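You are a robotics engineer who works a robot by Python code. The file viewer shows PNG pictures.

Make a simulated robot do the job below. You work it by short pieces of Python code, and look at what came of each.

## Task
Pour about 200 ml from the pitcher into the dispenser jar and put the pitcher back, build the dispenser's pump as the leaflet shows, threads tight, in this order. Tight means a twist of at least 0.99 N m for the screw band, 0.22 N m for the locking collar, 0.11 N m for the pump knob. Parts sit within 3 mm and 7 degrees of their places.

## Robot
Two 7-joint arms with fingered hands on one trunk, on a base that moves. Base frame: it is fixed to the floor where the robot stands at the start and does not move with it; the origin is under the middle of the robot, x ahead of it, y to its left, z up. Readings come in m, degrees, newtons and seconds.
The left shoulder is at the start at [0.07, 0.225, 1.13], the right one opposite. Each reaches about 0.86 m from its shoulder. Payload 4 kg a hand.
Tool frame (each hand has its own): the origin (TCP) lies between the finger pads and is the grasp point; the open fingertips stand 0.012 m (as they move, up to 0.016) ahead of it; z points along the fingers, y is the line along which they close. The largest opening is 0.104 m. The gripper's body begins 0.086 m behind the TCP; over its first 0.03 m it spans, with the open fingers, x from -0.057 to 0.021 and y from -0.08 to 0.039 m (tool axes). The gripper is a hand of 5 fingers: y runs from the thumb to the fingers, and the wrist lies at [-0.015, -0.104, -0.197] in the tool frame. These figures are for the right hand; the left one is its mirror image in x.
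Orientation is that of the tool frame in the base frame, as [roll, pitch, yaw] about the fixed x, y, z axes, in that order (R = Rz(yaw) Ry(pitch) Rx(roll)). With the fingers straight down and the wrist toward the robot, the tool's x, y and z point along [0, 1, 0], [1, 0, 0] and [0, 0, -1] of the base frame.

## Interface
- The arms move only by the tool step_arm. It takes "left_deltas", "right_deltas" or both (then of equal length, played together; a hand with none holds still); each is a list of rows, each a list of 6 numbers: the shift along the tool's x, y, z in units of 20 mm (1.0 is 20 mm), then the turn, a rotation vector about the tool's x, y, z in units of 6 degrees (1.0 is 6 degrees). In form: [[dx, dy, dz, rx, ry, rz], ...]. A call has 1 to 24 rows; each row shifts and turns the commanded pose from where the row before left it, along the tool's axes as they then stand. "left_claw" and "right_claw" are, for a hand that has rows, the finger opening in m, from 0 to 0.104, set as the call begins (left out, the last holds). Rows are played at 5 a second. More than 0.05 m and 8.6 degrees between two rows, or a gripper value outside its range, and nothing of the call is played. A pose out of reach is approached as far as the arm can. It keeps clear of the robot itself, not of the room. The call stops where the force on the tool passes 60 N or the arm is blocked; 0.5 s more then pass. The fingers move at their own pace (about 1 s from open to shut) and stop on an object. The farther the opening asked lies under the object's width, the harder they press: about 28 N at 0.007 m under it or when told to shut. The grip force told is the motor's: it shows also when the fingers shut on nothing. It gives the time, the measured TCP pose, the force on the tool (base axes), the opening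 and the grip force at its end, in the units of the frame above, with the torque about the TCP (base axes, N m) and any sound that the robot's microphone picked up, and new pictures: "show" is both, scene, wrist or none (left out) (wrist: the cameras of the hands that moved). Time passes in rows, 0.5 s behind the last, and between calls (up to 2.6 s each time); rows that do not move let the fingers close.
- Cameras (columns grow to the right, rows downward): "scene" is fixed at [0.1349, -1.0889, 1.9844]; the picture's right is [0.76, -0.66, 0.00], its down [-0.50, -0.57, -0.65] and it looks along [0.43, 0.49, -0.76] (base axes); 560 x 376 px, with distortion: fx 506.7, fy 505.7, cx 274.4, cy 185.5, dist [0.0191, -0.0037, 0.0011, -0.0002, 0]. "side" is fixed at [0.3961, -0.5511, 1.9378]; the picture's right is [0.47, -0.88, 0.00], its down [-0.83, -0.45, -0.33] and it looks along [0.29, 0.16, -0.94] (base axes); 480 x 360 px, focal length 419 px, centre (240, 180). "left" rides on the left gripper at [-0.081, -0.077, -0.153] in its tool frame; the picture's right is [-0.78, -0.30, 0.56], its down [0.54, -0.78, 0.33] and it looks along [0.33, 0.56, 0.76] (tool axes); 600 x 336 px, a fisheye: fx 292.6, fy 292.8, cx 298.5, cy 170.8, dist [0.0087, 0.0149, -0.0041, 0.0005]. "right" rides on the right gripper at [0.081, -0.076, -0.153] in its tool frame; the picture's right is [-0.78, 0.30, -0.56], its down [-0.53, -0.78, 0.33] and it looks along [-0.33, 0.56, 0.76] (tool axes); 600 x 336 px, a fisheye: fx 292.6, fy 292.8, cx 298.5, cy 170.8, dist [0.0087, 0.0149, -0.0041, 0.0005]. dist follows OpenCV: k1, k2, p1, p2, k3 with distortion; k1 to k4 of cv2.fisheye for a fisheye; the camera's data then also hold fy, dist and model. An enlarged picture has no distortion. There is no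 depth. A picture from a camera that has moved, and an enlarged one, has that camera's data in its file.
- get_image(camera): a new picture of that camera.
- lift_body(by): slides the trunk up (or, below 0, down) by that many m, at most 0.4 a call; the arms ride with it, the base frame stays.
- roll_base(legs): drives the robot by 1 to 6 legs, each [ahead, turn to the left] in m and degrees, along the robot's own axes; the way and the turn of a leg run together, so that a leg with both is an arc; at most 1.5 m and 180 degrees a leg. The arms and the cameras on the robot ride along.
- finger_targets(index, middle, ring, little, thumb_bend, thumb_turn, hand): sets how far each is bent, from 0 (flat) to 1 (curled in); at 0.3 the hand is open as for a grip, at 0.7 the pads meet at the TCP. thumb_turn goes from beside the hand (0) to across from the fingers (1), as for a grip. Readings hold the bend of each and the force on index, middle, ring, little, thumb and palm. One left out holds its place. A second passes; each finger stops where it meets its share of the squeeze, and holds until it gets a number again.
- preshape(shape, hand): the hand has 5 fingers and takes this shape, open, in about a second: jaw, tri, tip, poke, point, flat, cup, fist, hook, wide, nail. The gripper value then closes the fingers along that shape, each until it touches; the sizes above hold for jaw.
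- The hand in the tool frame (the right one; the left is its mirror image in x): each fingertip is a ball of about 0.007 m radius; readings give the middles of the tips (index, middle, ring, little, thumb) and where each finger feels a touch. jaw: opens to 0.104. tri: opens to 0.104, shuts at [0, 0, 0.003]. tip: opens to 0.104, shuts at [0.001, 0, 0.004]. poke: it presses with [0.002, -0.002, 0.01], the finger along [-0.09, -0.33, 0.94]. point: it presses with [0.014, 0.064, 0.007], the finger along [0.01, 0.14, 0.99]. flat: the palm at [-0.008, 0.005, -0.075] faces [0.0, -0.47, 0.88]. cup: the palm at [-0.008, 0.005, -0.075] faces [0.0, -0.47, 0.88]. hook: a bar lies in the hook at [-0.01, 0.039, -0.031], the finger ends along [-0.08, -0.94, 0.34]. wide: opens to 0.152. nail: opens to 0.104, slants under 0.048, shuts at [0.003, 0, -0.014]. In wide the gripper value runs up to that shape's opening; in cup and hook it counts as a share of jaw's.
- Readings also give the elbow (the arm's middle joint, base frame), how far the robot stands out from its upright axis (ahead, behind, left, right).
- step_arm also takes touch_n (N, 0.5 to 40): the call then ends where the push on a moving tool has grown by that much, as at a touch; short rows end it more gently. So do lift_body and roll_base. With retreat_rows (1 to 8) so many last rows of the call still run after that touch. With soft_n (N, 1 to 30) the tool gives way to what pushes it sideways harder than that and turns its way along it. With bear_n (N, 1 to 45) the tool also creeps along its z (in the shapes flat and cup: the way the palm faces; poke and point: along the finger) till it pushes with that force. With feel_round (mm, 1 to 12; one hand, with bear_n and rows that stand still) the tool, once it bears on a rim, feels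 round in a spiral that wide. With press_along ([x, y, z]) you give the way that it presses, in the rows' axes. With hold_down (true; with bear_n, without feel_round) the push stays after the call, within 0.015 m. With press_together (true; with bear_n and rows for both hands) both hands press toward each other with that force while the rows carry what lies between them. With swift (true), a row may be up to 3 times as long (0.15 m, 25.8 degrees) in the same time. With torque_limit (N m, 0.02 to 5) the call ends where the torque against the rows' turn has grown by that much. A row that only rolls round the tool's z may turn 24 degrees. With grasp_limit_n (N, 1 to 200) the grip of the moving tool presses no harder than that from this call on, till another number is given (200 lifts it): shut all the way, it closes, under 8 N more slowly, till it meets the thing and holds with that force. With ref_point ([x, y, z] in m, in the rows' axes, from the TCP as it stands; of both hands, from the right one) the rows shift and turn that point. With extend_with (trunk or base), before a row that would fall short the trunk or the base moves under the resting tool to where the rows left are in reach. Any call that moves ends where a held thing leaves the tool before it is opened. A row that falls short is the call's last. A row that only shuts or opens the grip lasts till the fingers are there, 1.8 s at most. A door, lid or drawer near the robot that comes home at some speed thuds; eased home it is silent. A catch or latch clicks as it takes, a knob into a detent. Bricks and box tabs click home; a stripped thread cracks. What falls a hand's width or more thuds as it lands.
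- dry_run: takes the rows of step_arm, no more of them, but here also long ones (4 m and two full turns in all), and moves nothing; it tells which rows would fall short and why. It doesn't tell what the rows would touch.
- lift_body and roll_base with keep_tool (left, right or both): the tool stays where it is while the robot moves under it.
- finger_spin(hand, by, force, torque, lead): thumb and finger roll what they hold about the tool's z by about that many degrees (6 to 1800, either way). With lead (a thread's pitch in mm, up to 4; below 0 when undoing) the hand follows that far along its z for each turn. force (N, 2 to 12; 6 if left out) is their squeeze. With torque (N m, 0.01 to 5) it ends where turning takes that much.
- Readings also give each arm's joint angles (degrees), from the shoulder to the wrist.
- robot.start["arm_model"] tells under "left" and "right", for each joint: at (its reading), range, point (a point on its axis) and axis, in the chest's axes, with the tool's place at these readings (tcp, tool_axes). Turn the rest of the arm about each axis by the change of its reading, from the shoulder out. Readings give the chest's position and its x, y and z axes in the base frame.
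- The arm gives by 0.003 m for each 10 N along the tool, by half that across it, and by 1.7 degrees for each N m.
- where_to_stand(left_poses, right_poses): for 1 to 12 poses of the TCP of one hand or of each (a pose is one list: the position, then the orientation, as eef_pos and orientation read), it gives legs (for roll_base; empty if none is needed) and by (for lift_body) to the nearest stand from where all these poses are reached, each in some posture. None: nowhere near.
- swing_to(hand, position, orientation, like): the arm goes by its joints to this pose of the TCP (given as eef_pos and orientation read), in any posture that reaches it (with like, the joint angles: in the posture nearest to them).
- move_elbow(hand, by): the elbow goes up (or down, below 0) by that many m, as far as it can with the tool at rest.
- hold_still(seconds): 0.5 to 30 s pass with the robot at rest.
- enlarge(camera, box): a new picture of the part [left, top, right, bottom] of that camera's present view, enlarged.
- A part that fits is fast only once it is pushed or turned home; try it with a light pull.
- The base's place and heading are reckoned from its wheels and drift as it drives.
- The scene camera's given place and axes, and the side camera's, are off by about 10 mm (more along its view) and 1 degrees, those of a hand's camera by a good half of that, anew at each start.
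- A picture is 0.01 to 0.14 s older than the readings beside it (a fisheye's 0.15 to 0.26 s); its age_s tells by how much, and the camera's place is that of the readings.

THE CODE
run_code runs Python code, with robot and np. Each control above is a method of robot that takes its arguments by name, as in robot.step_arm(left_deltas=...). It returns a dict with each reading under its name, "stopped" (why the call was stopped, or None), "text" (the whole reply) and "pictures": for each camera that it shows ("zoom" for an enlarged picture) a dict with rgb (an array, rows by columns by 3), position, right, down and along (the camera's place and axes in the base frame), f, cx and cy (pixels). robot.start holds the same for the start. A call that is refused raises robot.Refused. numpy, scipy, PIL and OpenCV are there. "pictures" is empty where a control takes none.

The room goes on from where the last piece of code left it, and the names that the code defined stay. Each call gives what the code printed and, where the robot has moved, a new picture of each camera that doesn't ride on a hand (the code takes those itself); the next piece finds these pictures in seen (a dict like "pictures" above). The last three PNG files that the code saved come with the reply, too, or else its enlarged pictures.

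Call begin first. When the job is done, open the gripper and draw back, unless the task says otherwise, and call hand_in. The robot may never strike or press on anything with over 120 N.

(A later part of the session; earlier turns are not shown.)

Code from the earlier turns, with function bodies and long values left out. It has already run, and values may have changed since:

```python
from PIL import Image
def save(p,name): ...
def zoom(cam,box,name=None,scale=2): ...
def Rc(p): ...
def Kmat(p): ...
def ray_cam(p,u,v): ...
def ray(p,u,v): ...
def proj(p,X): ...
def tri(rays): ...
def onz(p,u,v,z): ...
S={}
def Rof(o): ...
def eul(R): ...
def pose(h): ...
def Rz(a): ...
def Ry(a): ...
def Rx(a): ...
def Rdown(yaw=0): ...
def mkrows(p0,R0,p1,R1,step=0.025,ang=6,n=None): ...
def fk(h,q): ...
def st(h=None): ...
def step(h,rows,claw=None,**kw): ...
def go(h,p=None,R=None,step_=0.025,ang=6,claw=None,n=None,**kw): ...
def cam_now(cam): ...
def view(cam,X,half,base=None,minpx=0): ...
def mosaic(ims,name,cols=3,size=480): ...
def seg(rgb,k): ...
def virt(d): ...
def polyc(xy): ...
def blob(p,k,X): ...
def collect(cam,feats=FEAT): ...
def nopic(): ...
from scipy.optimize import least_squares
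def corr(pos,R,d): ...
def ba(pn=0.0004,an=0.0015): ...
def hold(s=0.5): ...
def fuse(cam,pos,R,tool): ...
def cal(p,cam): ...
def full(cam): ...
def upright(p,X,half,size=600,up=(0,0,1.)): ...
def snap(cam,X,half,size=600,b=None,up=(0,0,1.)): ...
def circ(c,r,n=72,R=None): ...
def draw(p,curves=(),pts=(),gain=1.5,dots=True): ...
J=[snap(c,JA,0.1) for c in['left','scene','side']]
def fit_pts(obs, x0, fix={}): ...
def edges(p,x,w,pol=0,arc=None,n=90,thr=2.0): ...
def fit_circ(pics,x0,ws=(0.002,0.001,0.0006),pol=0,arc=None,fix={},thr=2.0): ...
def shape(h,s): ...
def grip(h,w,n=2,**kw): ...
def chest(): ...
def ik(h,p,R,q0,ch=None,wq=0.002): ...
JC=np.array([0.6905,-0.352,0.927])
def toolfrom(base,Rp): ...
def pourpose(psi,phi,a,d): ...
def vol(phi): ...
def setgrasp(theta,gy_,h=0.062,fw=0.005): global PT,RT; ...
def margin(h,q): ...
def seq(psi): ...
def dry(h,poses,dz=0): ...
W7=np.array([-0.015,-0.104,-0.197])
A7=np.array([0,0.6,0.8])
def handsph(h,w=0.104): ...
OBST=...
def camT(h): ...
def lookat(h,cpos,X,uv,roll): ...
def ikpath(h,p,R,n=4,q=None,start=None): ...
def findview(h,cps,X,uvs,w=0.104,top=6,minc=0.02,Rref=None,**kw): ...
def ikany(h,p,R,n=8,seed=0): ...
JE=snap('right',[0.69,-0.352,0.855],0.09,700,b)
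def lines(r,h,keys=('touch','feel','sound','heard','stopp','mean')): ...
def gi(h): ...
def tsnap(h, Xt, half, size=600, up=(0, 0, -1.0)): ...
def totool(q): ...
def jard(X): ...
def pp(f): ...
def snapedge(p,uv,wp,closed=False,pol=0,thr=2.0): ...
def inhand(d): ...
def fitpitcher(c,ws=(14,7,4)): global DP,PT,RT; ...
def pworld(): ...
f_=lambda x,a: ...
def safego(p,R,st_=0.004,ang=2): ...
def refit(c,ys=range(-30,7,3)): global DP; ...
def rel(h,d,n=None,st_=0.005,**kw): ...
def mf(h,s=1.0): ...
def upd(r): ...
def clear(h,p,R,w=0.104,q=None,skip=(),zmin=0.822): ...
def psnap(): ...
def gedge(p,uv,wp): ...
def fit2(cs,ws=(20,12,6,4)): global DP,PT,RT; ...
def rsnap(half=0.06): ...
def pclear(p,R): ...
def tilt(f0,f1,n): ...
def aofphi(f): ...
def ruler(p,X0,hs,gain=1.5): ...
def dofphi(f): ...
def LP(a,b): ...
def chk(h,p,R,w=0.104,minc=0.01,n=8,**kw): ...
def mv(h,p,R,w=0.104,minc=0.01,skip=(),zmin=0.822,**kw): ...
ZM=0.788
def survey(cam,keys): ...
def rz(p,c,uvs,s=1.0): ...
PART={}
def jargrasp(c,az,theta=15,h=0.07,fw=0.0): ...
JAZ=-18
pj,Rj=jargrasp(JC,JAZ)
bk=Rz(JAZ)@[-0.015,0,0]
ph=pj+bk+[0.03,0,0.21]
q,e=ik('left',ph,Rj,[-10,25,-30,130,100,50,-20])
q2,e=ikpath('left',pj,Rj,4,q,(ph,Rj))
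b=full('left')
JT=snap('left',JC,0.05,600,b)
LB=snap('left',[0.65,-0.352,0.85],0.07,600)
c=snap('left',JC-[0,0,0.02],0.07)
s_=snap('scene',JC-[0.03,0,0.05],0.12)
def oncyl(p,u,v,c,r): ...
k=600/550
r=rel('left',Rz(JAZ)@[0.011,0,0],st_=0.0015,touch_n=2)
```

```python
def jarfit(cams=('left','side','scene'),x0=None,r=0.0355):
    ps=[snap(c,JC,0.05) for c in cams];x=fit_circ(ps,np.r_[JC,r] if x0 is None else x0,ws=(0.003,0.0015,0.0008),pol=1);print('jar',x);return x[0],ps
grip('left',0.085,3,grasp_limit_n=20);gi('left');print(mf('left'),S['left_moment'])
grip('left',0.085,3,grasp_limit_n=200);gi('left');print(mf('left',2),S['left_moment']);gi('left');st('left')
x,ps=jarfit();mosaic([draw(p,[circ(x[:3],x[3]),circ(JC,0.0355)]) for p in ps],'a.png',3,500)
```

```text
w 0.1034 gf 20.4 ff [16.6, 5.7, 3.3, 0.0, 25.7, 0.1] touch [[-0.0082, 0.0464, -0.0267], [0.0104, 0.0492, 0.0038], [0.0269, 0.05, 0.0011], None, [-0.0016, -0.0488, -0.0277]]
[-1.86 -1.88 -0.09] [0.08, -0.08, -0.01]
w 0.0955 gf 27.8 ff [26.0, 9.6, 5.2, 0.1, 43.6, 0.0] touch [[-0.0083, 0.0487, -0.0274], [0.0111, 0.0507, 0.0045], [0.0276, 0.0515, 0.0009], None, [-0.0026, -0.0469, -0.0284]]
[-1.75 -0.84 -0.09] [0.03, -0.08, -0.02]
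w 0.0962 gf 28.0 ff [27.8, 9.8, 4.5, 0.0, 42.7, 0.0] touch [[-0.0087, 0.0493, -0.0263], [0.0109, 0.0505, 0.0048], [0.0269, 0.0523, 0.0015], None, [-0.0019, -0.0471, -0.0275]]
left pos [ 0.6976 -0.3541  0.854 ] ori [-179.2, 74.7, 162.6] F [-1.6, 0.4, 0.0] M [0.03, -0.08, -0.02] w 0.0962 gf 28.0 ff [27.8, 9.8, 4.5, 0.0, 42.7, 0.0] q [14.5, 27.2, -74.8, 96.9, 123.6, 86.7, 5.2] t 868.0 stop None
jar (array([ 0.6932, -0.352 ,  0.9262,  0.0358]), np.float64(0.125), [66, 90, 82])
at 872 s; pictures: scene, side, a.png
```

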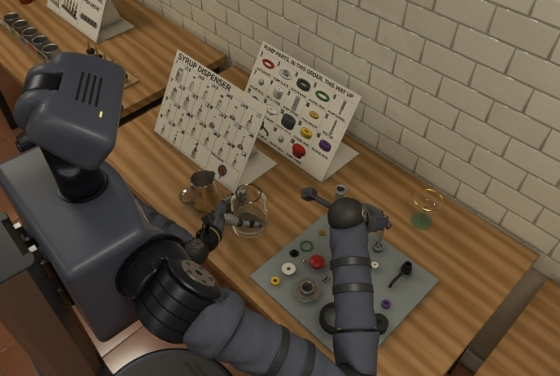

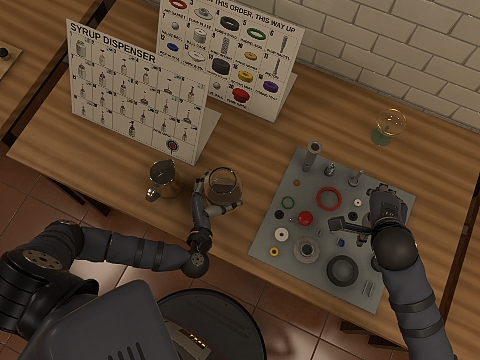

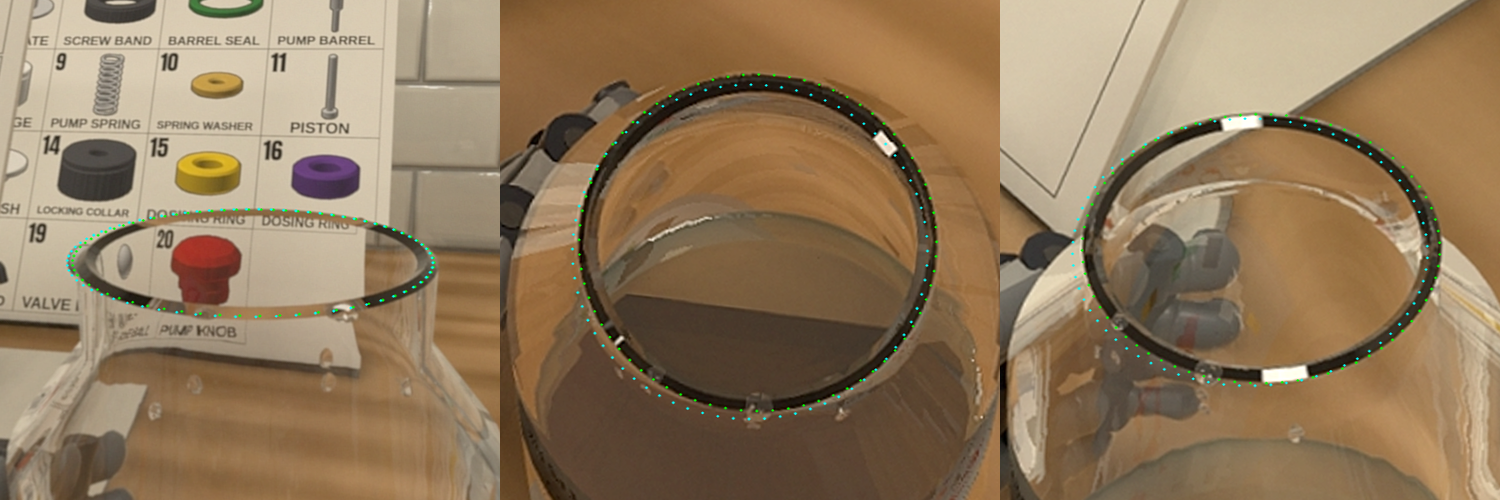

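```python
grip('left',0.085,2,grasp_limit_n=10);gi('left');JC=x[:3].copy()
OBST.update(jar=(JC[0],JC[1],0.052,0.90),neck=(JC[0],JC[1],0.037,0.928),barrel=(0.8805,-0.5215,0.019,0.952),spring=(0.8995,-0.5865,0.012,0.838),piston=(0.907,-0.6605,0.012,0.886),spout=(0.898,-0.757,0.017,0.825),knob=(0.7415,-0.586,0.021,0.815),collar=(0.7283,-0.8165,0.024,0.813),cage=(0.8531,-0.6951,0.01,0.804),teeA=(0.7204,-0.5154,0.006,0.801),teeB=(0.8155,-0.6995,0.006,0.801),band=(0.659,-0.7348,0.042,0.808),plate=(0.6643,-0.6265,0.019,0.809))
def handsph(h,w=0.104,shp=None):
    shp=shp or S.get(h+'_shape','jaw');y=w/2+0.007;s=[];xs={'tri':(0.009,-0.009),'tip':(0,),'nail':(0.002,)}.get(shp,(0.006,-0.011,-0.028,-0.045));dz=-0.017 if shp=='nail' and w<0.055 else 0
    for x in xs: s+=[(x,y,0.003+dz-(0.02 if x<-0.04 else 0),0.008),(x,y+0.004-dz*0.7,-0.02+dz*0.3,0.011),(x,max(y,0.04)-dz*0.5,-0.045,0.012)]
    for x in(0.006,-0.011,-0.028,-0.045):
        s+=[(x,0.028,-0.075,0.015)]
        if len(xs)<4 and x<min(xs)-0.008: s+=[(x,0.022,-0.036,0.011),(x,0.002,-0.038,0.01)]
    s+=[(0,-y,0.002+dz,0.009),(0,-y-0.003+dz,-0.02,0.013),(0,-max(y,0.035)*0.9+dz*0.5,-0.05,0.02),(0,-0.035,-0.08,0.022),(0,-0.01,-0.1,0.024),(-0.035,-0.01,-0.1,0.024),(-0.035,-0.04,-0.11,0.024)]
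    for t,r in((0,0.052),(0.04,0.046),(0.075,0.046)): s.append((*(W7+t*A7),r))
    s+=[(0.084,-0.082,-0.162,0.024),(0.055,-0.085,-0.168,0.016)]
    s=np.array(s)
    if h=='left': s[:,0]*=-1
    return s
def handgap(p,R,w=0.08):
    a=handsph('right',w);pl,Rl=pose('left');b=handsph('left',S['left_gripper_width']);A=a[:,:3]@R.T+p;B=b[:,:3]@Rl.T+pl
    return round((np.linalg.norm(A[:,None]-B[None],axis=2)-a[:,3][:,None]-b[:,3][None]).min(),3)
def yawscan(c,z,w,yaws=range(-30,100,15),skip=()):
    print([(y,)+clear('right',np.array([c[0],c[1],z]),Rdown(y),w,skip=skip,zmin=0.7) for y in yaws])
shape('right','tri');g=PART['gasket'];yawscan(g,ZM+0.012,0.086);print([(y,handgap(JC+[0,0,0.004],Rdown(y))) for y in(20,40,65,85)])
YW=65;mv('right',[g[0]-0.02,g[1]-0.02,0.99],Rdown(40),0.09);print(dry('right',[(np.array([g[0],g[1],0.9]),Rdown(YW)),(np.array([g[0],g[1],0.8]),Rdown(YW)),(np.array([g[0],g[1],0.98]),Rdown(YW)),(JC+[0,0,0.05],Rdown(YW)),(JC,Rdown(YW))])[:200])
mv('right',[g[0],g[1],0.99],Rdown(YW),0.086,claw=0.086);mv('right',[g[0],g[1],ZM+0.035],Rdown(YW),0.086,0.004,zmin=0.7,step_=0.012);hold(1);st('right')
c=snap('right',g[:3],0.06);x=fit_circ([c],g,pol=0,fix={2:g[2],3:g[3]});print(x);p,R=c['tool'];print('in tool',R.T@(x[0][:3]-p))
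Image.fromarray(draw(c,[circ(x[0][:3],x[0][3])],p+np.array(S['right_fingertips'])@R.T)).save('a.png')
```

```text
w 0.098 gf 11.0 ff [15.7, 5.7, 3.7, 0.0, 27.1, 0.0] touch [[-0.0079, 0.0484, -0.0265], [0.0114, 0.0521, 0.0028], [0.027, 0.0521, 0.0011], None, [-0.0019, -0.0466, -0.0268]]
[(-30, 0.007, 'knob'), (-15, 0.007, 'knob'), (0, 0.007, 'spring'), (15, 0.001, 'spring'), (30, 0.002, 'spring'), (45, 0.004, 'spring'), (60, 0.015, 'spring'), (75, 0.009, 'spring'), (90, 0.006, 'spring')]
[(20, np.float64(0.034)), (40, np.float64(0.037)), (65, np.float64(0.044)), (85, np.float64(0.042))]
every row is in reach
right fingertips at the last pose, as now bent (base frame): [[0.708, -0.296, 0.923], [0.725, -0.302, 0.922], [0.711, -0.369, 0.981], [0.721, -0.374, 0.987], [0.667, -0.406, 0.92
right pos [ 0.8295 -0.6189  0.8245] ori [-179.9, 0.0, 155.0] F [-0.2, -0.2, -0.9] M [0.0, 0.02, 0.02] w 0.0858 gf 0.0 ff [0.0, 0.0, 0.1, 0.0, 0.0, 0.0] q [43.8, 24.5, -48.2, 61.4, 74.1, -58.0, -51.3] t 884.6 stop None
(array([ 0.8294, -0.6194,  0.7966,  0.0359]), np.float64(0.092), [81])
in tool [-0.0002 -0.0014  0.0277]
at 885 s; pictures: scene, side, a.png
```

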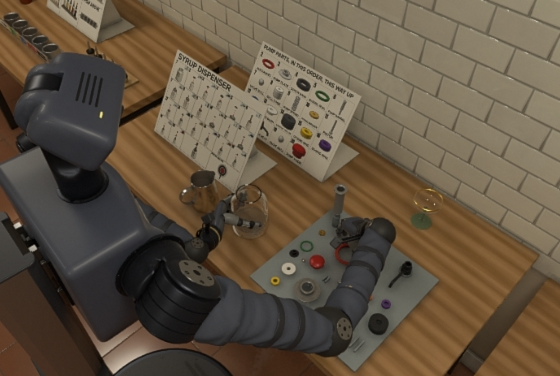

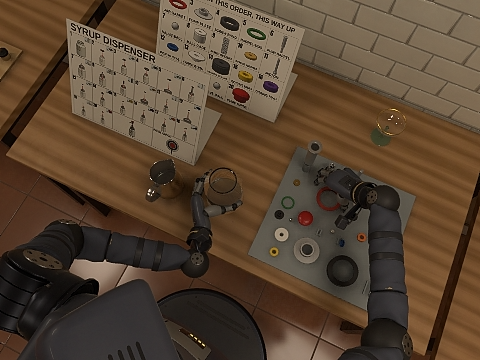

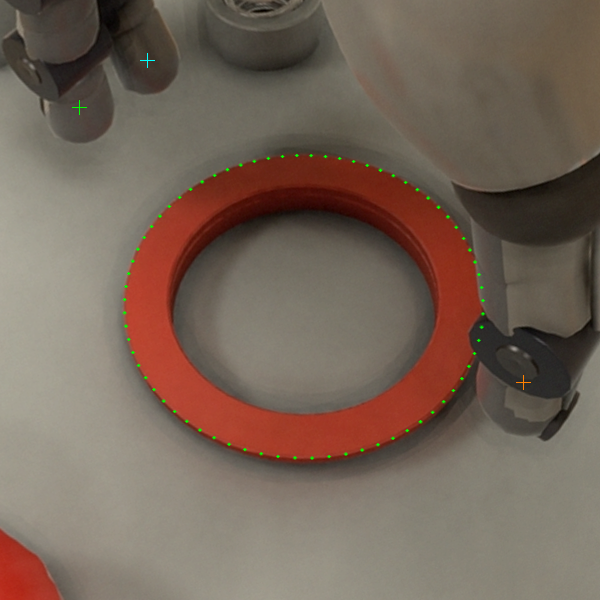

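```python
def tmove(h,d,st_=0.004,n=None,rot=(0,0,0),**kw):
    d=np.asarray(d,float);n=n or int(max(1,np.ceil(np.linalg.norm(d)/st_)));rows=[list(map(float,np.r_[d/n/0.02,np.array(rot)/n/6]))]*n
    for i in range(0,n,24):
        r=step(h,rows[i:i+24],**kw)
        if r['stopped']: break
    return r
def step(h,rows,claw=None,**kw):
    a={h+'_deltas':rows}
    if claw is not None: a[h+'_claw']=float(claw)
    r=upd(robot.step_arm(**a,**kw))
    if r['stopped']: print('STOP:',r['stopped'].split('; the commanded')[0])
    return r
tmove('right',[0,-0.0012,0.018]);r=tmove('right',[0,0,0.012],0.0007,touch_n=2);print(S['right_eef_pos'],mf('right'));gi('right')
zt=S['right_eef_pos'][2];tmove('right',[0,0,-0.0008]);grip('right',0.06,3,grasp_limit_n=6);gi('right');print(mf('right'),S['right_eef_pos'])
tmove('right',[0,0,-0.02],0.004);hold(1);gi('right')
c=tsnap('right',[0,0,0.004],0.055);ct=totool(c);x=fit_circ([ct],[0,0,0.0035,0.0359],fix={3:0.0359});print(x)
Image.fromarray(draw(ct,[circ(x[0][:3],x[0][3])])).save('a.png')
```

```text
STOP: stopped in row 11 (right hand): the force on the tool changed by as much as was asked
[0.8292, -0.6189, 0.7993] [ 0.18 -0.3   1.18]
w 0.0855 gf 0.0 ff [0.0, 1.5, 0.0, 0.0, 0.0, 0.1] touch [None, [-0.0109, 0.0516, 0.0124], None, None, None]
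w 0.0658 gf 6.2 ff [2.8, 3.3, 0.1, 0.0, 6.0, 0.0] touch [[0.007, 0.0354, 0.004], [-0.0094, 0.0353, 0.0052], None, None, [-0.0006, -0.0348, 0.0032]]
[-0.05 -0.02  0.39] [0.8292, -0.6183, 0.7993]
w 0.0657 gf 6.3 ff [2.9, 3.1, 0.0, 0.0, 6.0, 0.0] touch [[0.0067, 0.0358, 0.0045], [-0.0088, 0.035, 0.0045], None, None, [-0.0002, -0.0352, 0.0033]]
(array([-0.0001, -0.0015,  0.0026,  0.0359]), np.float64(0.057), [61])
at 895 s; pictures: scene, side, a.png
```

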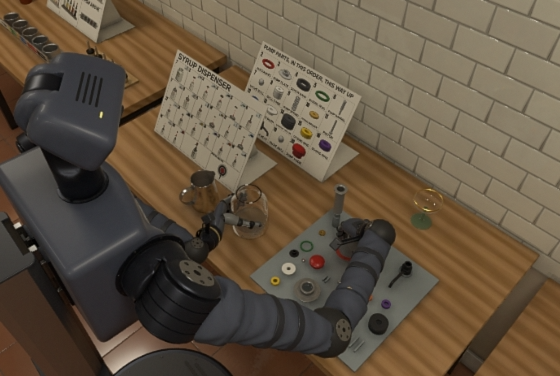

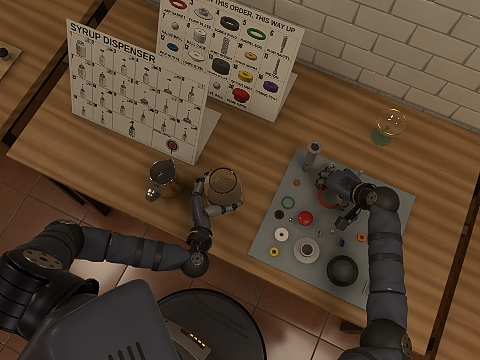

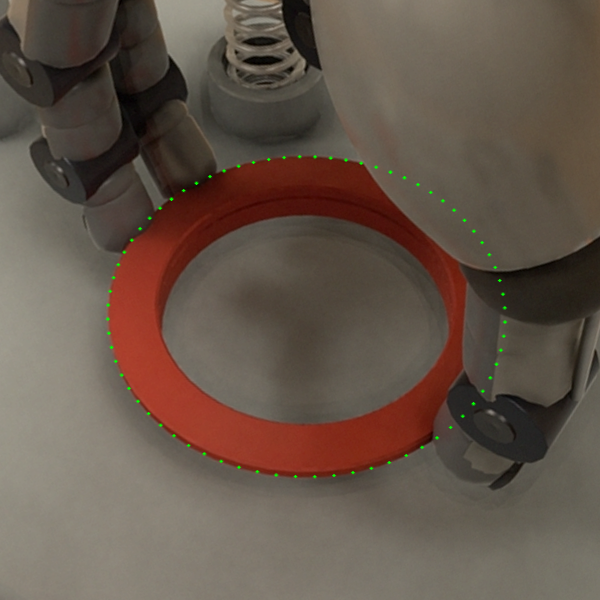

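```python
def fitc(p,x0,ws=(0.002,0.001,0.0005),pol=0,arc=None,dsig=0.002,thr=2.0,R=None):
    # one view, known radius; centre free, weak prior on depth
    x=np.array(x0,float);o=p['position'];u=(x[:3]-o)/np.linalg.norm(x[:3]-o);c0=x[:3].copy()
    for w in ws:
        uv=np.array(edges(p,x,w,pol,arc,n=120,thr=thr))
        if len(uv)<8: return x,9,0
        D=np.c_[(uv[:,0]-p['cx'])/p['f'],(uv[:,1]-p['cy'])/p['f'],np.ones(len(uv))]@Rc(p).T;sc=np.linalg.norm(x[:3]-o)/p['f']*1e3
        def res(c):
            Q=proj(p,circ(c,x[3],240));T=np.roll(Q,-1,0)-np.roll(Q,1,0);T/=np.linalg.norm(T,axis=1)[:,None];j=((uv[:,None]-Q[None])**2).sum(-1).argmin(1);e=uv-Q[j];r=(e[:,0]*T[j,1]-e[:,1]*T[j,0])*sc/0.15
            return np.r_[np.sign(r)*np.sqrt(np.log1p(r*r)),(c-c0)@u/dsig*3]
        s=least_squares(res,x[:3],x_scale=1e-3,diff_step=None);x[:3]=s.x
    r=np.sqrt(np.expm1(s.fun[:-1]**2))*0.15
    return x,round(float(np.median(r)),2),int((r<0.2).sum())
def tri2(ps,xs):
    return tri([(p['position'],(x[:3]-p['position'])/np.linalg.norm(x[:3]-p['position'])) for p,x in zip(ps,xs)])
def measure(part_t,r_part,tgt,half,pa={},ta={},name='a.png',gain=1.6,size=640,look=None,extra=()):
    hold(0.9);bR=full('right');p,R=bR['tool'];Xp=p+R@np.asarray(part_t,float);mid=(Xp+tgt[:3])/2 if look is None else look
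    ps=[snap('right',mid,half,size,bR),snap('left',mid,half,size)];xp=[];xt=[];ims=[]
    for q in ps:
        c=q['cam'];a=fitc(q,np.r_[Xp,r_part],**pa.get(c,{}));b=fitc(q,tgt,**ta.get(c,{}));xp.append(a[0]);xt.append(b[0]);print(c,'part',a[0][:3],a[1:],'tgt',b[0][:3],b[1:],'diff mm',((a[0]-b[0])[:3]*1e3).round(1))
        ims.append(draw(q,[circ(a[0][:3],a[0][3]),circ(b[0][:3],b[0][3])]+list(extra),gain=gain))
    A,ea=tri2(ps,xp);B,eb=tri2(ps,xt);print('part-target mm',((A-B)*1e3).round(2),'gaps',(ea[0]*2e3).round(1),(eb[0]*2e3).round(1),'part in tool',R.T@(A-p),'tgt',B)
    mosaic(ims,name,2,size);globals()['LAST']=ps
    return A-B,A,B
def carry(xy,z,R,w,zhi=1.0,skip=('neck','jar')):
    p,R0=pose('right');zhi=max(zhi,z)
    if p[2]<zhi-0.002: go('right',[p[0],p[1],zhi],R0,0.015)
    assert handgap(np.r_[xy[:2],z],R,w)>0.01
    mv('right',np.r_[xy[:2],zhi],R,w,0.015,skip=skip,step_=0.018,ang=5)
    if z<zhi-0.001: go('right',np.r_[xy[:2],z],R,0.008)
def away(xy,R,w,zhi=1.0,**kw):
    p,R0=pose('right')
    if p[2]<zhi-0.002: go('right',[p[0],p[1],zhi],R0,0.012)
    mv('right',np.r_[xy[:2],max(zhi,0)],R,w,0.012,step_=0.022,**kw)
GT=np.array([-0.0001,-0.0015,0.0026]);R=Rdown(YW)
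carry(JC-R@GT,0.9262+0.009+0.0112,R,0.072);gi('right');st('right')
d,A,B=measure(GT,0.0359,np.r_[JC,0.0358],0.052,ta={'right':dict(arc=(0,75),pol=1),'left':dict(arc=(0,110))},pa={'left':dict(arc=(60,180))})
```

```text
w 0.0658 gf 6.3 ff [2.8, 2.5, 0.0, 0.1, 5.5, 0.0] touch [[0.0069, 0.0347, 0.0036], [-0.0091, 0.035, 0.0043], None, None, [0.0004, -0.0348, 0.0035]]
right pos [ 0.6925 -0.351   0.9459] ori [179.8, -0.3, 155.0] F [-0.4, -0.2, -0.5] M [-0.01, -0.02, 0.02] w 0.0658 gf 6.3 ff [2.8, 2.5, 0.0, 0.1, 5.5, 0.0] q [47.5, 7.0, -63.0, 93.0, 44.7, -70.1, 3.7] t 903.7 stop None
right part [ 0.6927 -0.3515  0.9427] (0.07, 68) tgt [ 0.694  -0.3528  0.9264] (0.2, 7) diff mm [-1.3  1.3 16.3]
left part [ 0.6926 -0.3507  0.9416] (0.09, 47) tgt [ 0.6932 -0.3521  0.9267] (0.18, 20) diff mm [-0.6  1.4 14.9]
part-target mm [-0.27  1.53 14.89] gaps 0.7 0.9 part in tool [-0.001  -0.0004  0.0041] tgt [ 0.6939 -0.3524  0.9265]
at 905 s; pictures: scene, side, a.png
```

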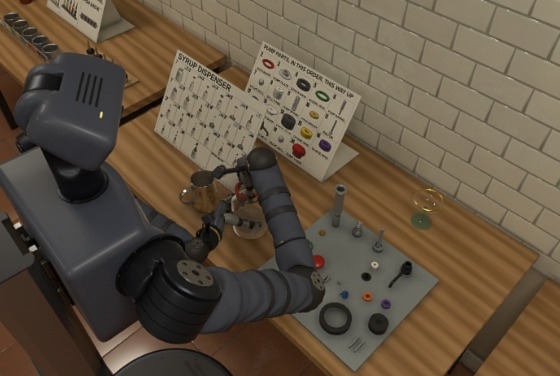

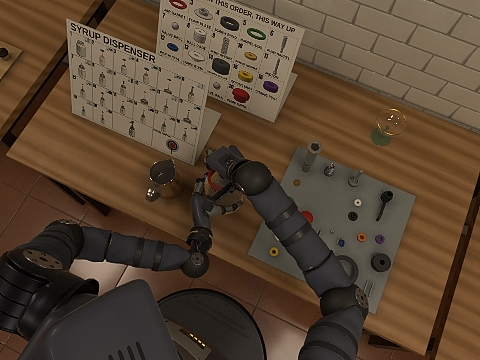

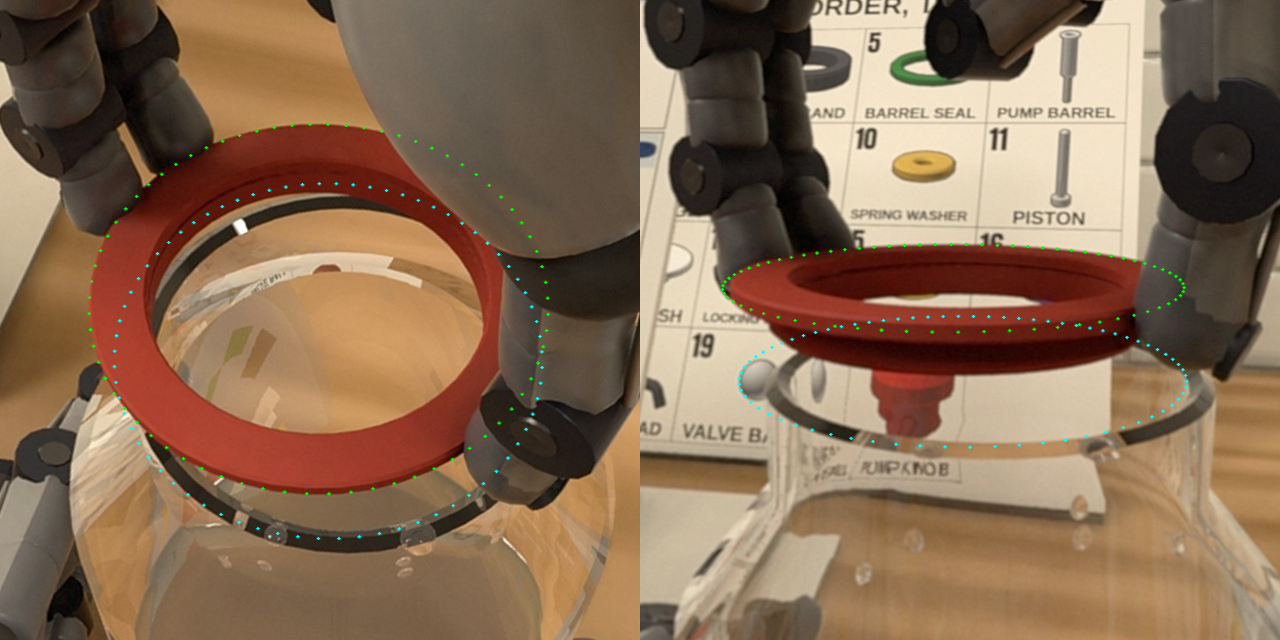

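```python
gi('left');print(mf('left',2),S['left_moment'],S['left_eef_pos'])
x,e=fit_pts([(LAST[0],[(143,440),(200,512),(350,551),(470,522),(300,195)]),(LAST[1],[(125,385),(574,387),(350,459),(200,440),(520,433)])],np.r_[JC,0.0358],{3:0.0358});print(x,e)
TA={'right':dict(arc=(0,75),pol=1,ws=(0.001,0.0006)),'left':dict(arc=(0,110),ws=(0.001,0.0006))};PA={'left':dict(arc=(60,180))}
d,A,B=measure(GT,0.0359,x,0.052,ta=TA,pa=PA);hold(5);d,A,B=measure(GT,0.0359,np.r_[B,0.0358],0.052,ta=TA,pa=PA)
```

```text
w 0.1037 gf 9.7 ff [8.2, 3.3, 1.4, 0.0, 13.1, 0.0] touch [[-0.0084, 0.0465, -0.0257], [0.0113, 0.0488, 0.003], [0.0271, 0.0492, 0.0016], None, [-0.0021, -0.0499, -0.0267]]
[-0.57 -0.01 -0.02] [0.02, -0.03, -0.05] [0.6986, -0.3548, 0.8545]
[ 0.6922 -0.3561  0.9261  0.0358] 0.2386781102480487
right part [ 0.6932 -0.3514  0.9426] (0.07, 69) tgt [ 0.6927 -0.356   0.9262] (0.03, 31) diff mm [ 0.4  4.7 16.4]
left part [ 0.6919 -0.351   0.9417] (0.09, 44) tgt [ 0.6932 -0.3565  0.9256] (0.06, 49) diff mm [-1.3  5.5 16.2]
part-target mm [ 0.87  5.42 15.76] gaps 0.6 0.6 part in tool [-0.0016 -0.0003  0.0041] tgt [ 0.6932 -0.3562  0.9256]
right part [ 0.6928 -0.3513  0.9426] (0.09, 66) tgt [ 0.6929 -0.356   0.9256] (0.03, 31) diff mm [-0.1  4.7 17. ]
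left part [ 0.6925 -0.3508  0.9416] (0.12, 45) tgt [ 0.6934 -0.3564  0.9254] (0.05, 49) diff mm [-0.9  5.7 16.1]
part-target mm [ 0.61  5.49 15.79] gaps 0.5 0.6 part in tool [-0.0012 -0.0005  0.0041] tgt [ 0.693  -0.3562  0.9256]
at 913 s; pictures: scene, side, a.png
```

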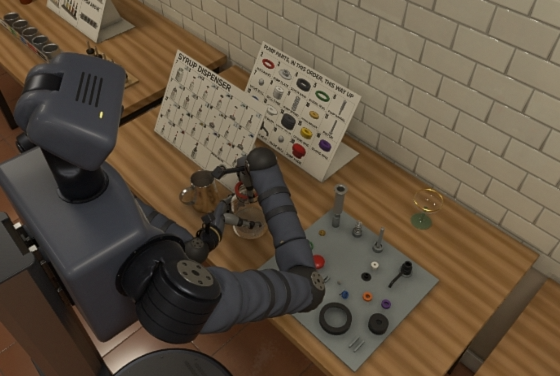

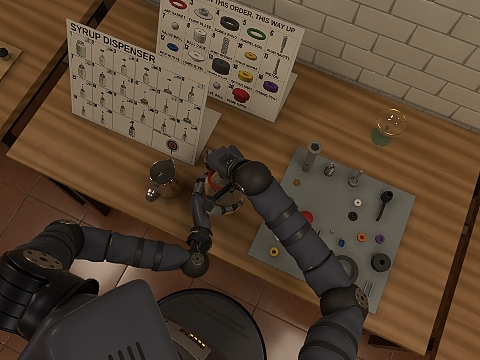

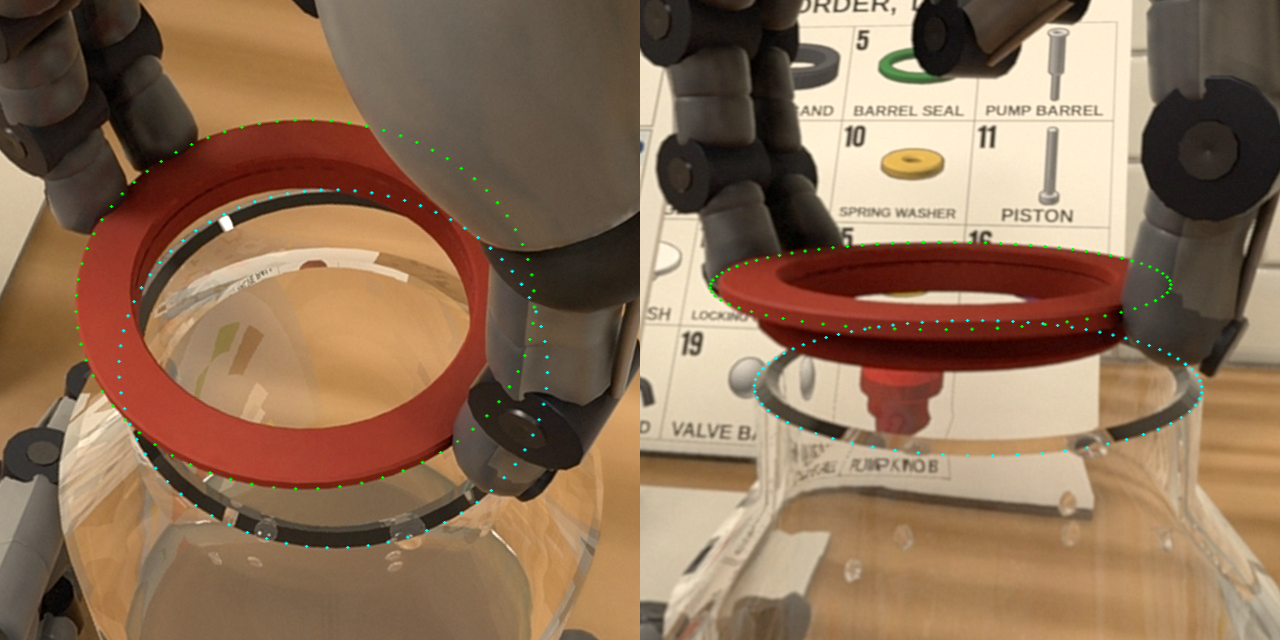

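```python
JC=B.copy();OBST.update(jar=(JC[0],JC[1],0.052,0.90),neck=(JC[0],JC[1],0.037,0.928))
def wmove(h,d,st_=0.003,n=None,**kw): return tmove(h,pose(h)[1].T@np.asarray(d,float),st_,n,**kw)
wmove('right',[-0.0003,-0.0053,-0.003],0.002)
GT=np.array([-0.0005,-0.001,0.0033]);d,A,B=measure(GT,0.0359,np.r_[JC,0.0358],0.052,ta=TA,pa=PA)
if np.hypot(*d[:2])<0.002:
    wmove('right',[-d[0],-d[1],0],n=2);r=wmove('right',[0,0,-(d[2]-0.0025+0.003)],0.0007,touch_n=2);print(S['right_eef_pos'],mf('right'));gi('right')
    c=snap('left',JC+[0,0,0.003],0.05);Image.fromarray(draw(c,[circ(JC,0.0358)])).save('b.png')
```

```text
right part [ 0.6924 -0.3556  0.9405] (0.07, 65) tgt [ 0.6931 -0.3556  0.9263] (0.03, 35) diff mm [-0.6 -0.  14.2]
left part [ 0.6922 -0.3552  0.9391] (0.14, 44) tgt [ 0.6937 -0.3564  0.9253] (0.05, 50) diff mm [-1.5  1.2 13.8]
part-target mm [-0.14  0.81 13.5 ] gaps 0.3 1.0 part in tool [-0.0015 -0.0002  0.0047] tgt [ 0.6937 -0.3559  0.9254]
STOP: stopped in row 19 (right hand): the force on the tool changed by as much as was asked
[0.6934, -0.3545, 0.9309] [-0.08 -0.44  0.71]
w 0.0655 gf 6.2 ff [2.8, 2.3, 0.1, 0.0, 5.4, 0.1] touch [[0.0068, 0.0336, 0.0045], [-0.0085, 0.0353, 0.0036], None, None, [-0.0007, -0.0362, 0.0027]]
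at 922 s; pictures: scene, side, a.png, b.png
```

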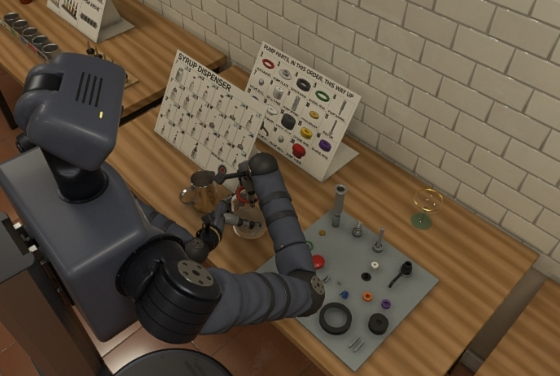

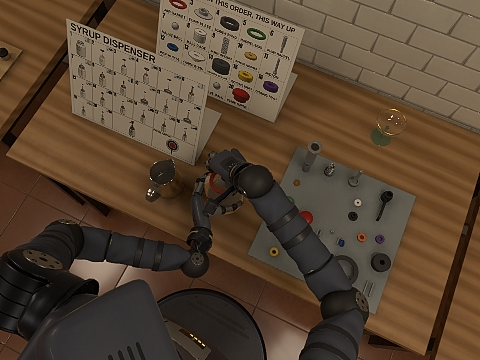

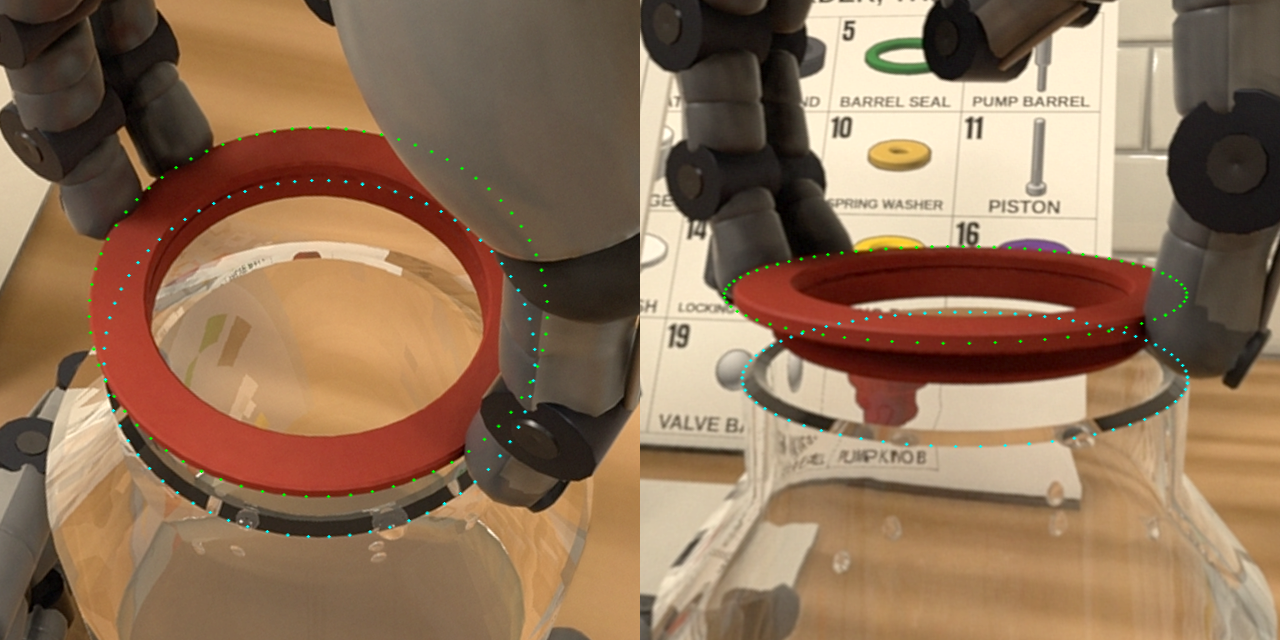

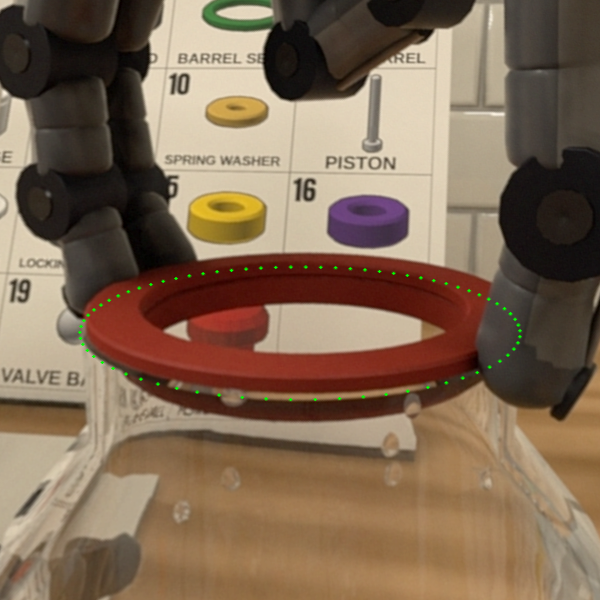

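```python
tmove('right',[0,0,0.001],n=2);print(mf('right'),S['right_eef_pos']);tmove('right',[0,0,-0.0006],n=1)
grip('right',0.088,3);tmove('right',[0,0,-0.03],0.008);hold(1)
def topfit(r,z,cams=('right','left'),half=None,c=None,name='a.png',gain=1.6,fix={},**kw):
    c=JC if c is None else c;X=np.array([c[0],c[1],z]);ps=[snap(k,X,half or r*1.45,560) for k in cams];x=fit_circ(ps,np.r_[X,r],fix=fix,**kw);print('top',x)
    if name: mosaic([draw(p,[circ(x[0][:3],x[0][3])],gain=gain) for p in ps],name,len(ps),560)
    globals()['LAST']=ps;return x[0]
xg=topfit(0.0359,0.9285,ws=(0.001,0.0006))
g=PART['plate'];OBST.pop('plate');yawscan(g,ZM+0.018,0.056);yawscan(g,ZM+0.012,0.086)
```

```text
[-0.21 -0.16  1.89] [0.6934, -0.3545, 0.9306]
top (array([ 0.6932, -0.3565,  0.9283,  0.0358]), np.float64(0.103), [79, 85])
[(-30, 0.027, 'band'), (-15, 0.026, 'knob'), (0, 0.02, 'knob'), (15, 0.017, 'knob'), (30, 0.019, 'knob'), (45, 0.018, 'knob'), (60, 0.021, 'knob'), (75, 0.022, 'band'), (90, 0.02, 'knob')]
[(-30, 0.021, 'band'), (-15, 0.02, 'knob'), (0, 0.008, 'knob'), (15, 0.002, 'knob'), (30, 0.003, 'knob'), (45, 0.003, 'knob'), (60, 0.011, 'knob'), (75, 0.007, 'band'), (90, 0.005, 'band')]
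at 927 s; pictures: scene, side, a.png
```

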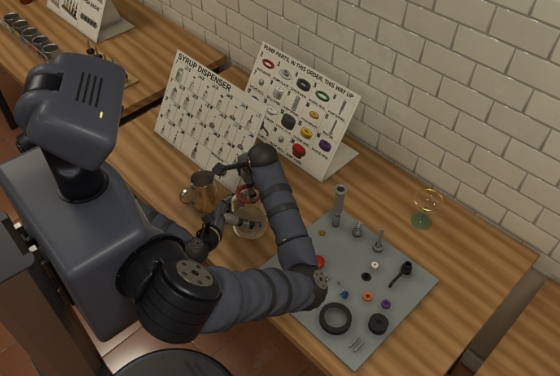

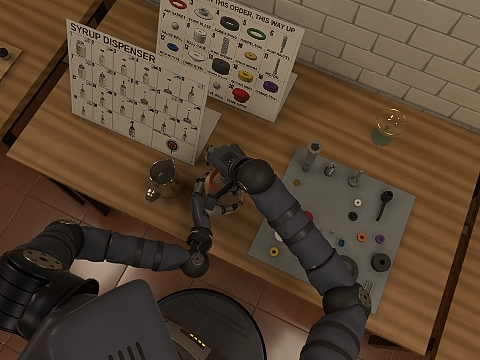

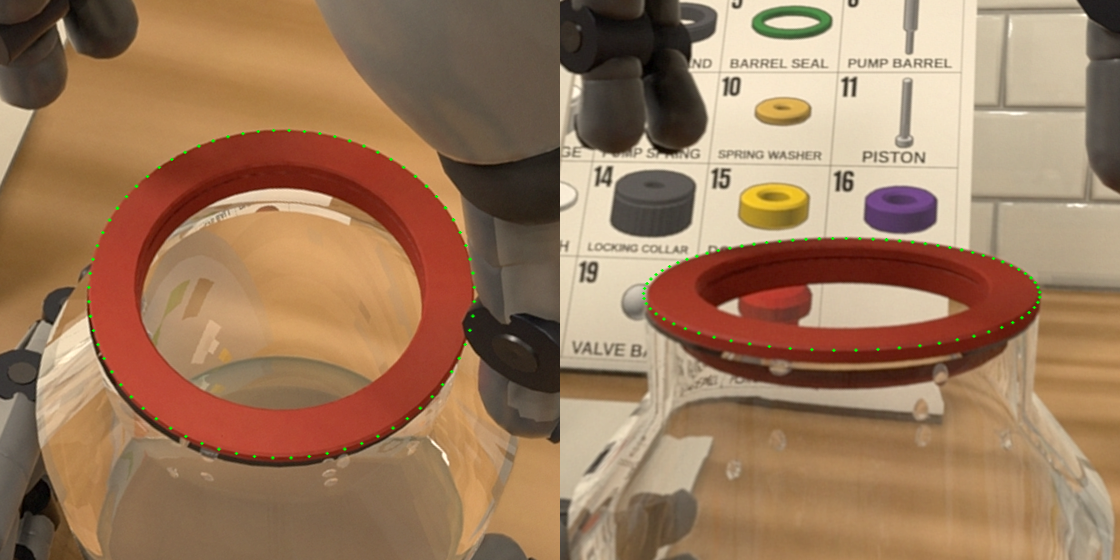

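```python
GC=np.array([0.0,-0.001])
def pre(c,r,ztcp,yaw,w,hov=0.022,ws=(0.003,0.0015,0.0007),half=None,gain=1.6,minc=0.003,off=(0,0),skip=(),zhi=1.0,**kw):
    R=Rdown(yaw);t=np.array([c[0],c[1],ztcp])-R@np.r_[GC+off,0]
    print(dry('right',[(np.r_[t[:2],zhi],R),(t,R)])[:60].split('\n')[0],clear('right',t,R,w,zmin=0.7,skip=skip))
    away(t[:2],R,w,zhi,claw=w);mv('right',t+[0,0,hov],R,w,minc,skip=skip,zmin=0.7,step_=0.012);hold(1)
    p_=snap('right',c[:3],half or max(r*1.7,0.025),560);x,e,n=fitc(p_,np.r_[c[:3],r],ws=ws,dsig=0.0005,**kw);p,R=p_['tool'];xt=R.T@(x[:3]-p);print('seen',x[:3],e,n,'in tool',xt)
    Image.fromarray(draw(p_,[circ(x[:3],r)],p+np.array(S['right_fingertips'])@R.T,gain=gain)).save('a.png');globals()['LAST']=[p_]
    return np.r_[xt[:2]-GC-off,p[2]-ztcp]
def inhandfit(x0,half=None,name='b.png',gain=1.6,**kw):
    hold(0.9);ct=totool(tsnap('right',x0[:3],half or max(x0[3]*1.7,0.025),560));x,e,n=fitc(ct,x0,**kw);print('in hand',x,e,n)
    if name: Image.fromarray(draw(ct,[circ(x[:3],x[3])],gain=gain)).save(name)
    return x
d=pre(np.r_[g[:2],ZM+0.0208],0.0186,ZM+0.019,60,0.056,half=0.045);print(d)
assert np.hypot(*d[:2])<0.004
tmove('right',[d[0],d[1],0.005]);r=tmove('right',[0,0,d[2]-0.005],0.002,touch_n=2);print(S['right_eef_pos'])
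grip('right',0.02,3,grasp_limit_n=8);gi('right');print(mf('right'));tmove('right',[0,0,-0.025],0.004);print(mf('right',2));gi('right')
xh=inhandfit(np.array([0,-0.001,0.0138,0.0361]),half=0.05)
```

```text
every row is in reach (0.021, 'knob')
seen [ 0.665  -0.6269  0.8092] 0.1 73 in tool [-0.0009  0.0004  0.0189]
[-0.0009  0.0014  0.0212]
[0.6649, -0.6279, 0.8068]
w 0.0399 gf 8.0 ff [2.7, 0.9, 0.1, 0.1, 2.9, 0.0] touch [[0.0096, 0.0228, 0.0068], [-0.007, 0.0194, 0.0022], None, None, [-0.0006, -0.0171, 0.0017]]
[0.58 0.03 1.82]
[-0.18  0.09 -1.52]
w 0.0322 gf 8.3 ff [3.9, 3.6, 0.1, 0.0, 7.2, 0.0] touch [[0.0071, 0.0184, 0.0045], [-0.0077, 0.0179, 0.0031], None, None, [-0.0005, -0.0177, 0.0022]]
in hand [-0.001   0.0014  0.0154  0.0361] 0.06 44
at 946 s; pictures: scene, side, a.png, b.png
```

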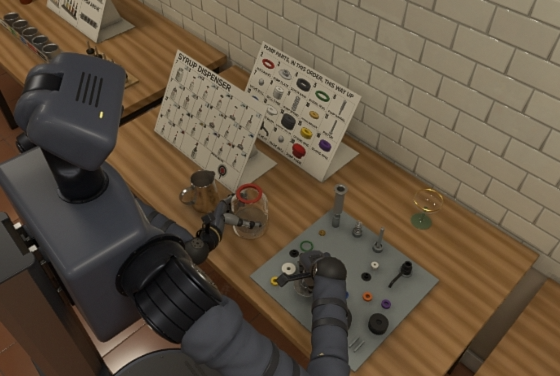

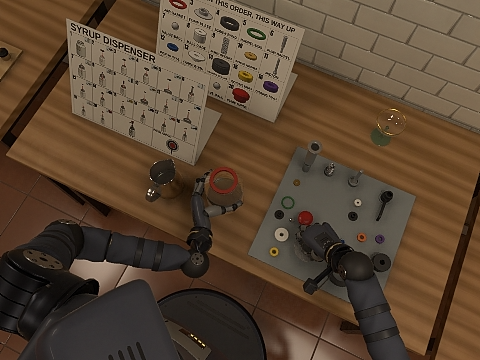

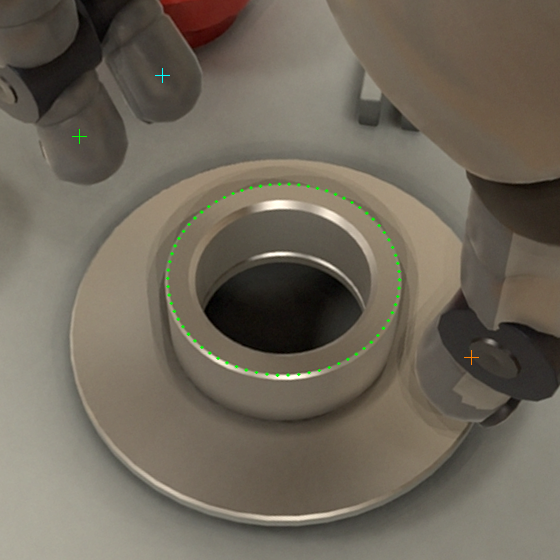

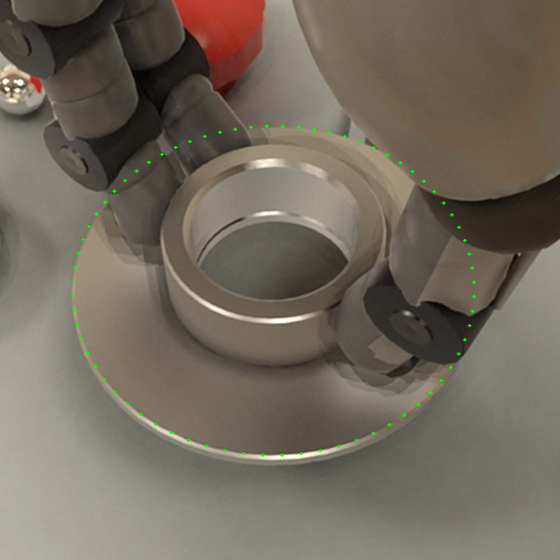

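```python
R=Rdown(YW);JC[:2]=xg[:2];carry(JC-R@xh[:3],0.9283+0.009+0.021,R,0.04);gi('right')
d,A,B=measure(xh[:3]-[0,0,0.0003],0.0361,xg,0.05,ta={'right':dict(arc=(0,75)),'left':dict(arc=(0,110))},pa={'left':dict(arc=(0,120))})
```

```text
w 0.031 gf 8.9 ff [3.8, 2.9, 0.1, 0.1, 6.6, 0.0] touch [[0.0063, 0.0169, 0.0035], [-0.0078, 0.0166, 0.0023], None, None, [-0.0007, -0.0197, 0.0029]]
right part [ 0.6911 -0.3578  0.9443] (0.04, 57) tgt [ 0.6923 -0.3559  0.9273] (0.03, 45) diff mm [-1.2 -1.9 17. ]
left part [ 0.6921 -0.3586  0.9432] (0.1, 49) tgt [ 0.696  -0.3565  0.928 ] (0.05, 62) diff mm [-4.  -2.1 15.2]
part-target mm [ 0.81 -1.18 13.78] gaps 1.0 1.2 part in tool [-0.0005 -0.0002  0.0146] tgt [ 0.691  -0.3569  0.9295]
at 955 s; pictures: scene, side, a.png
```

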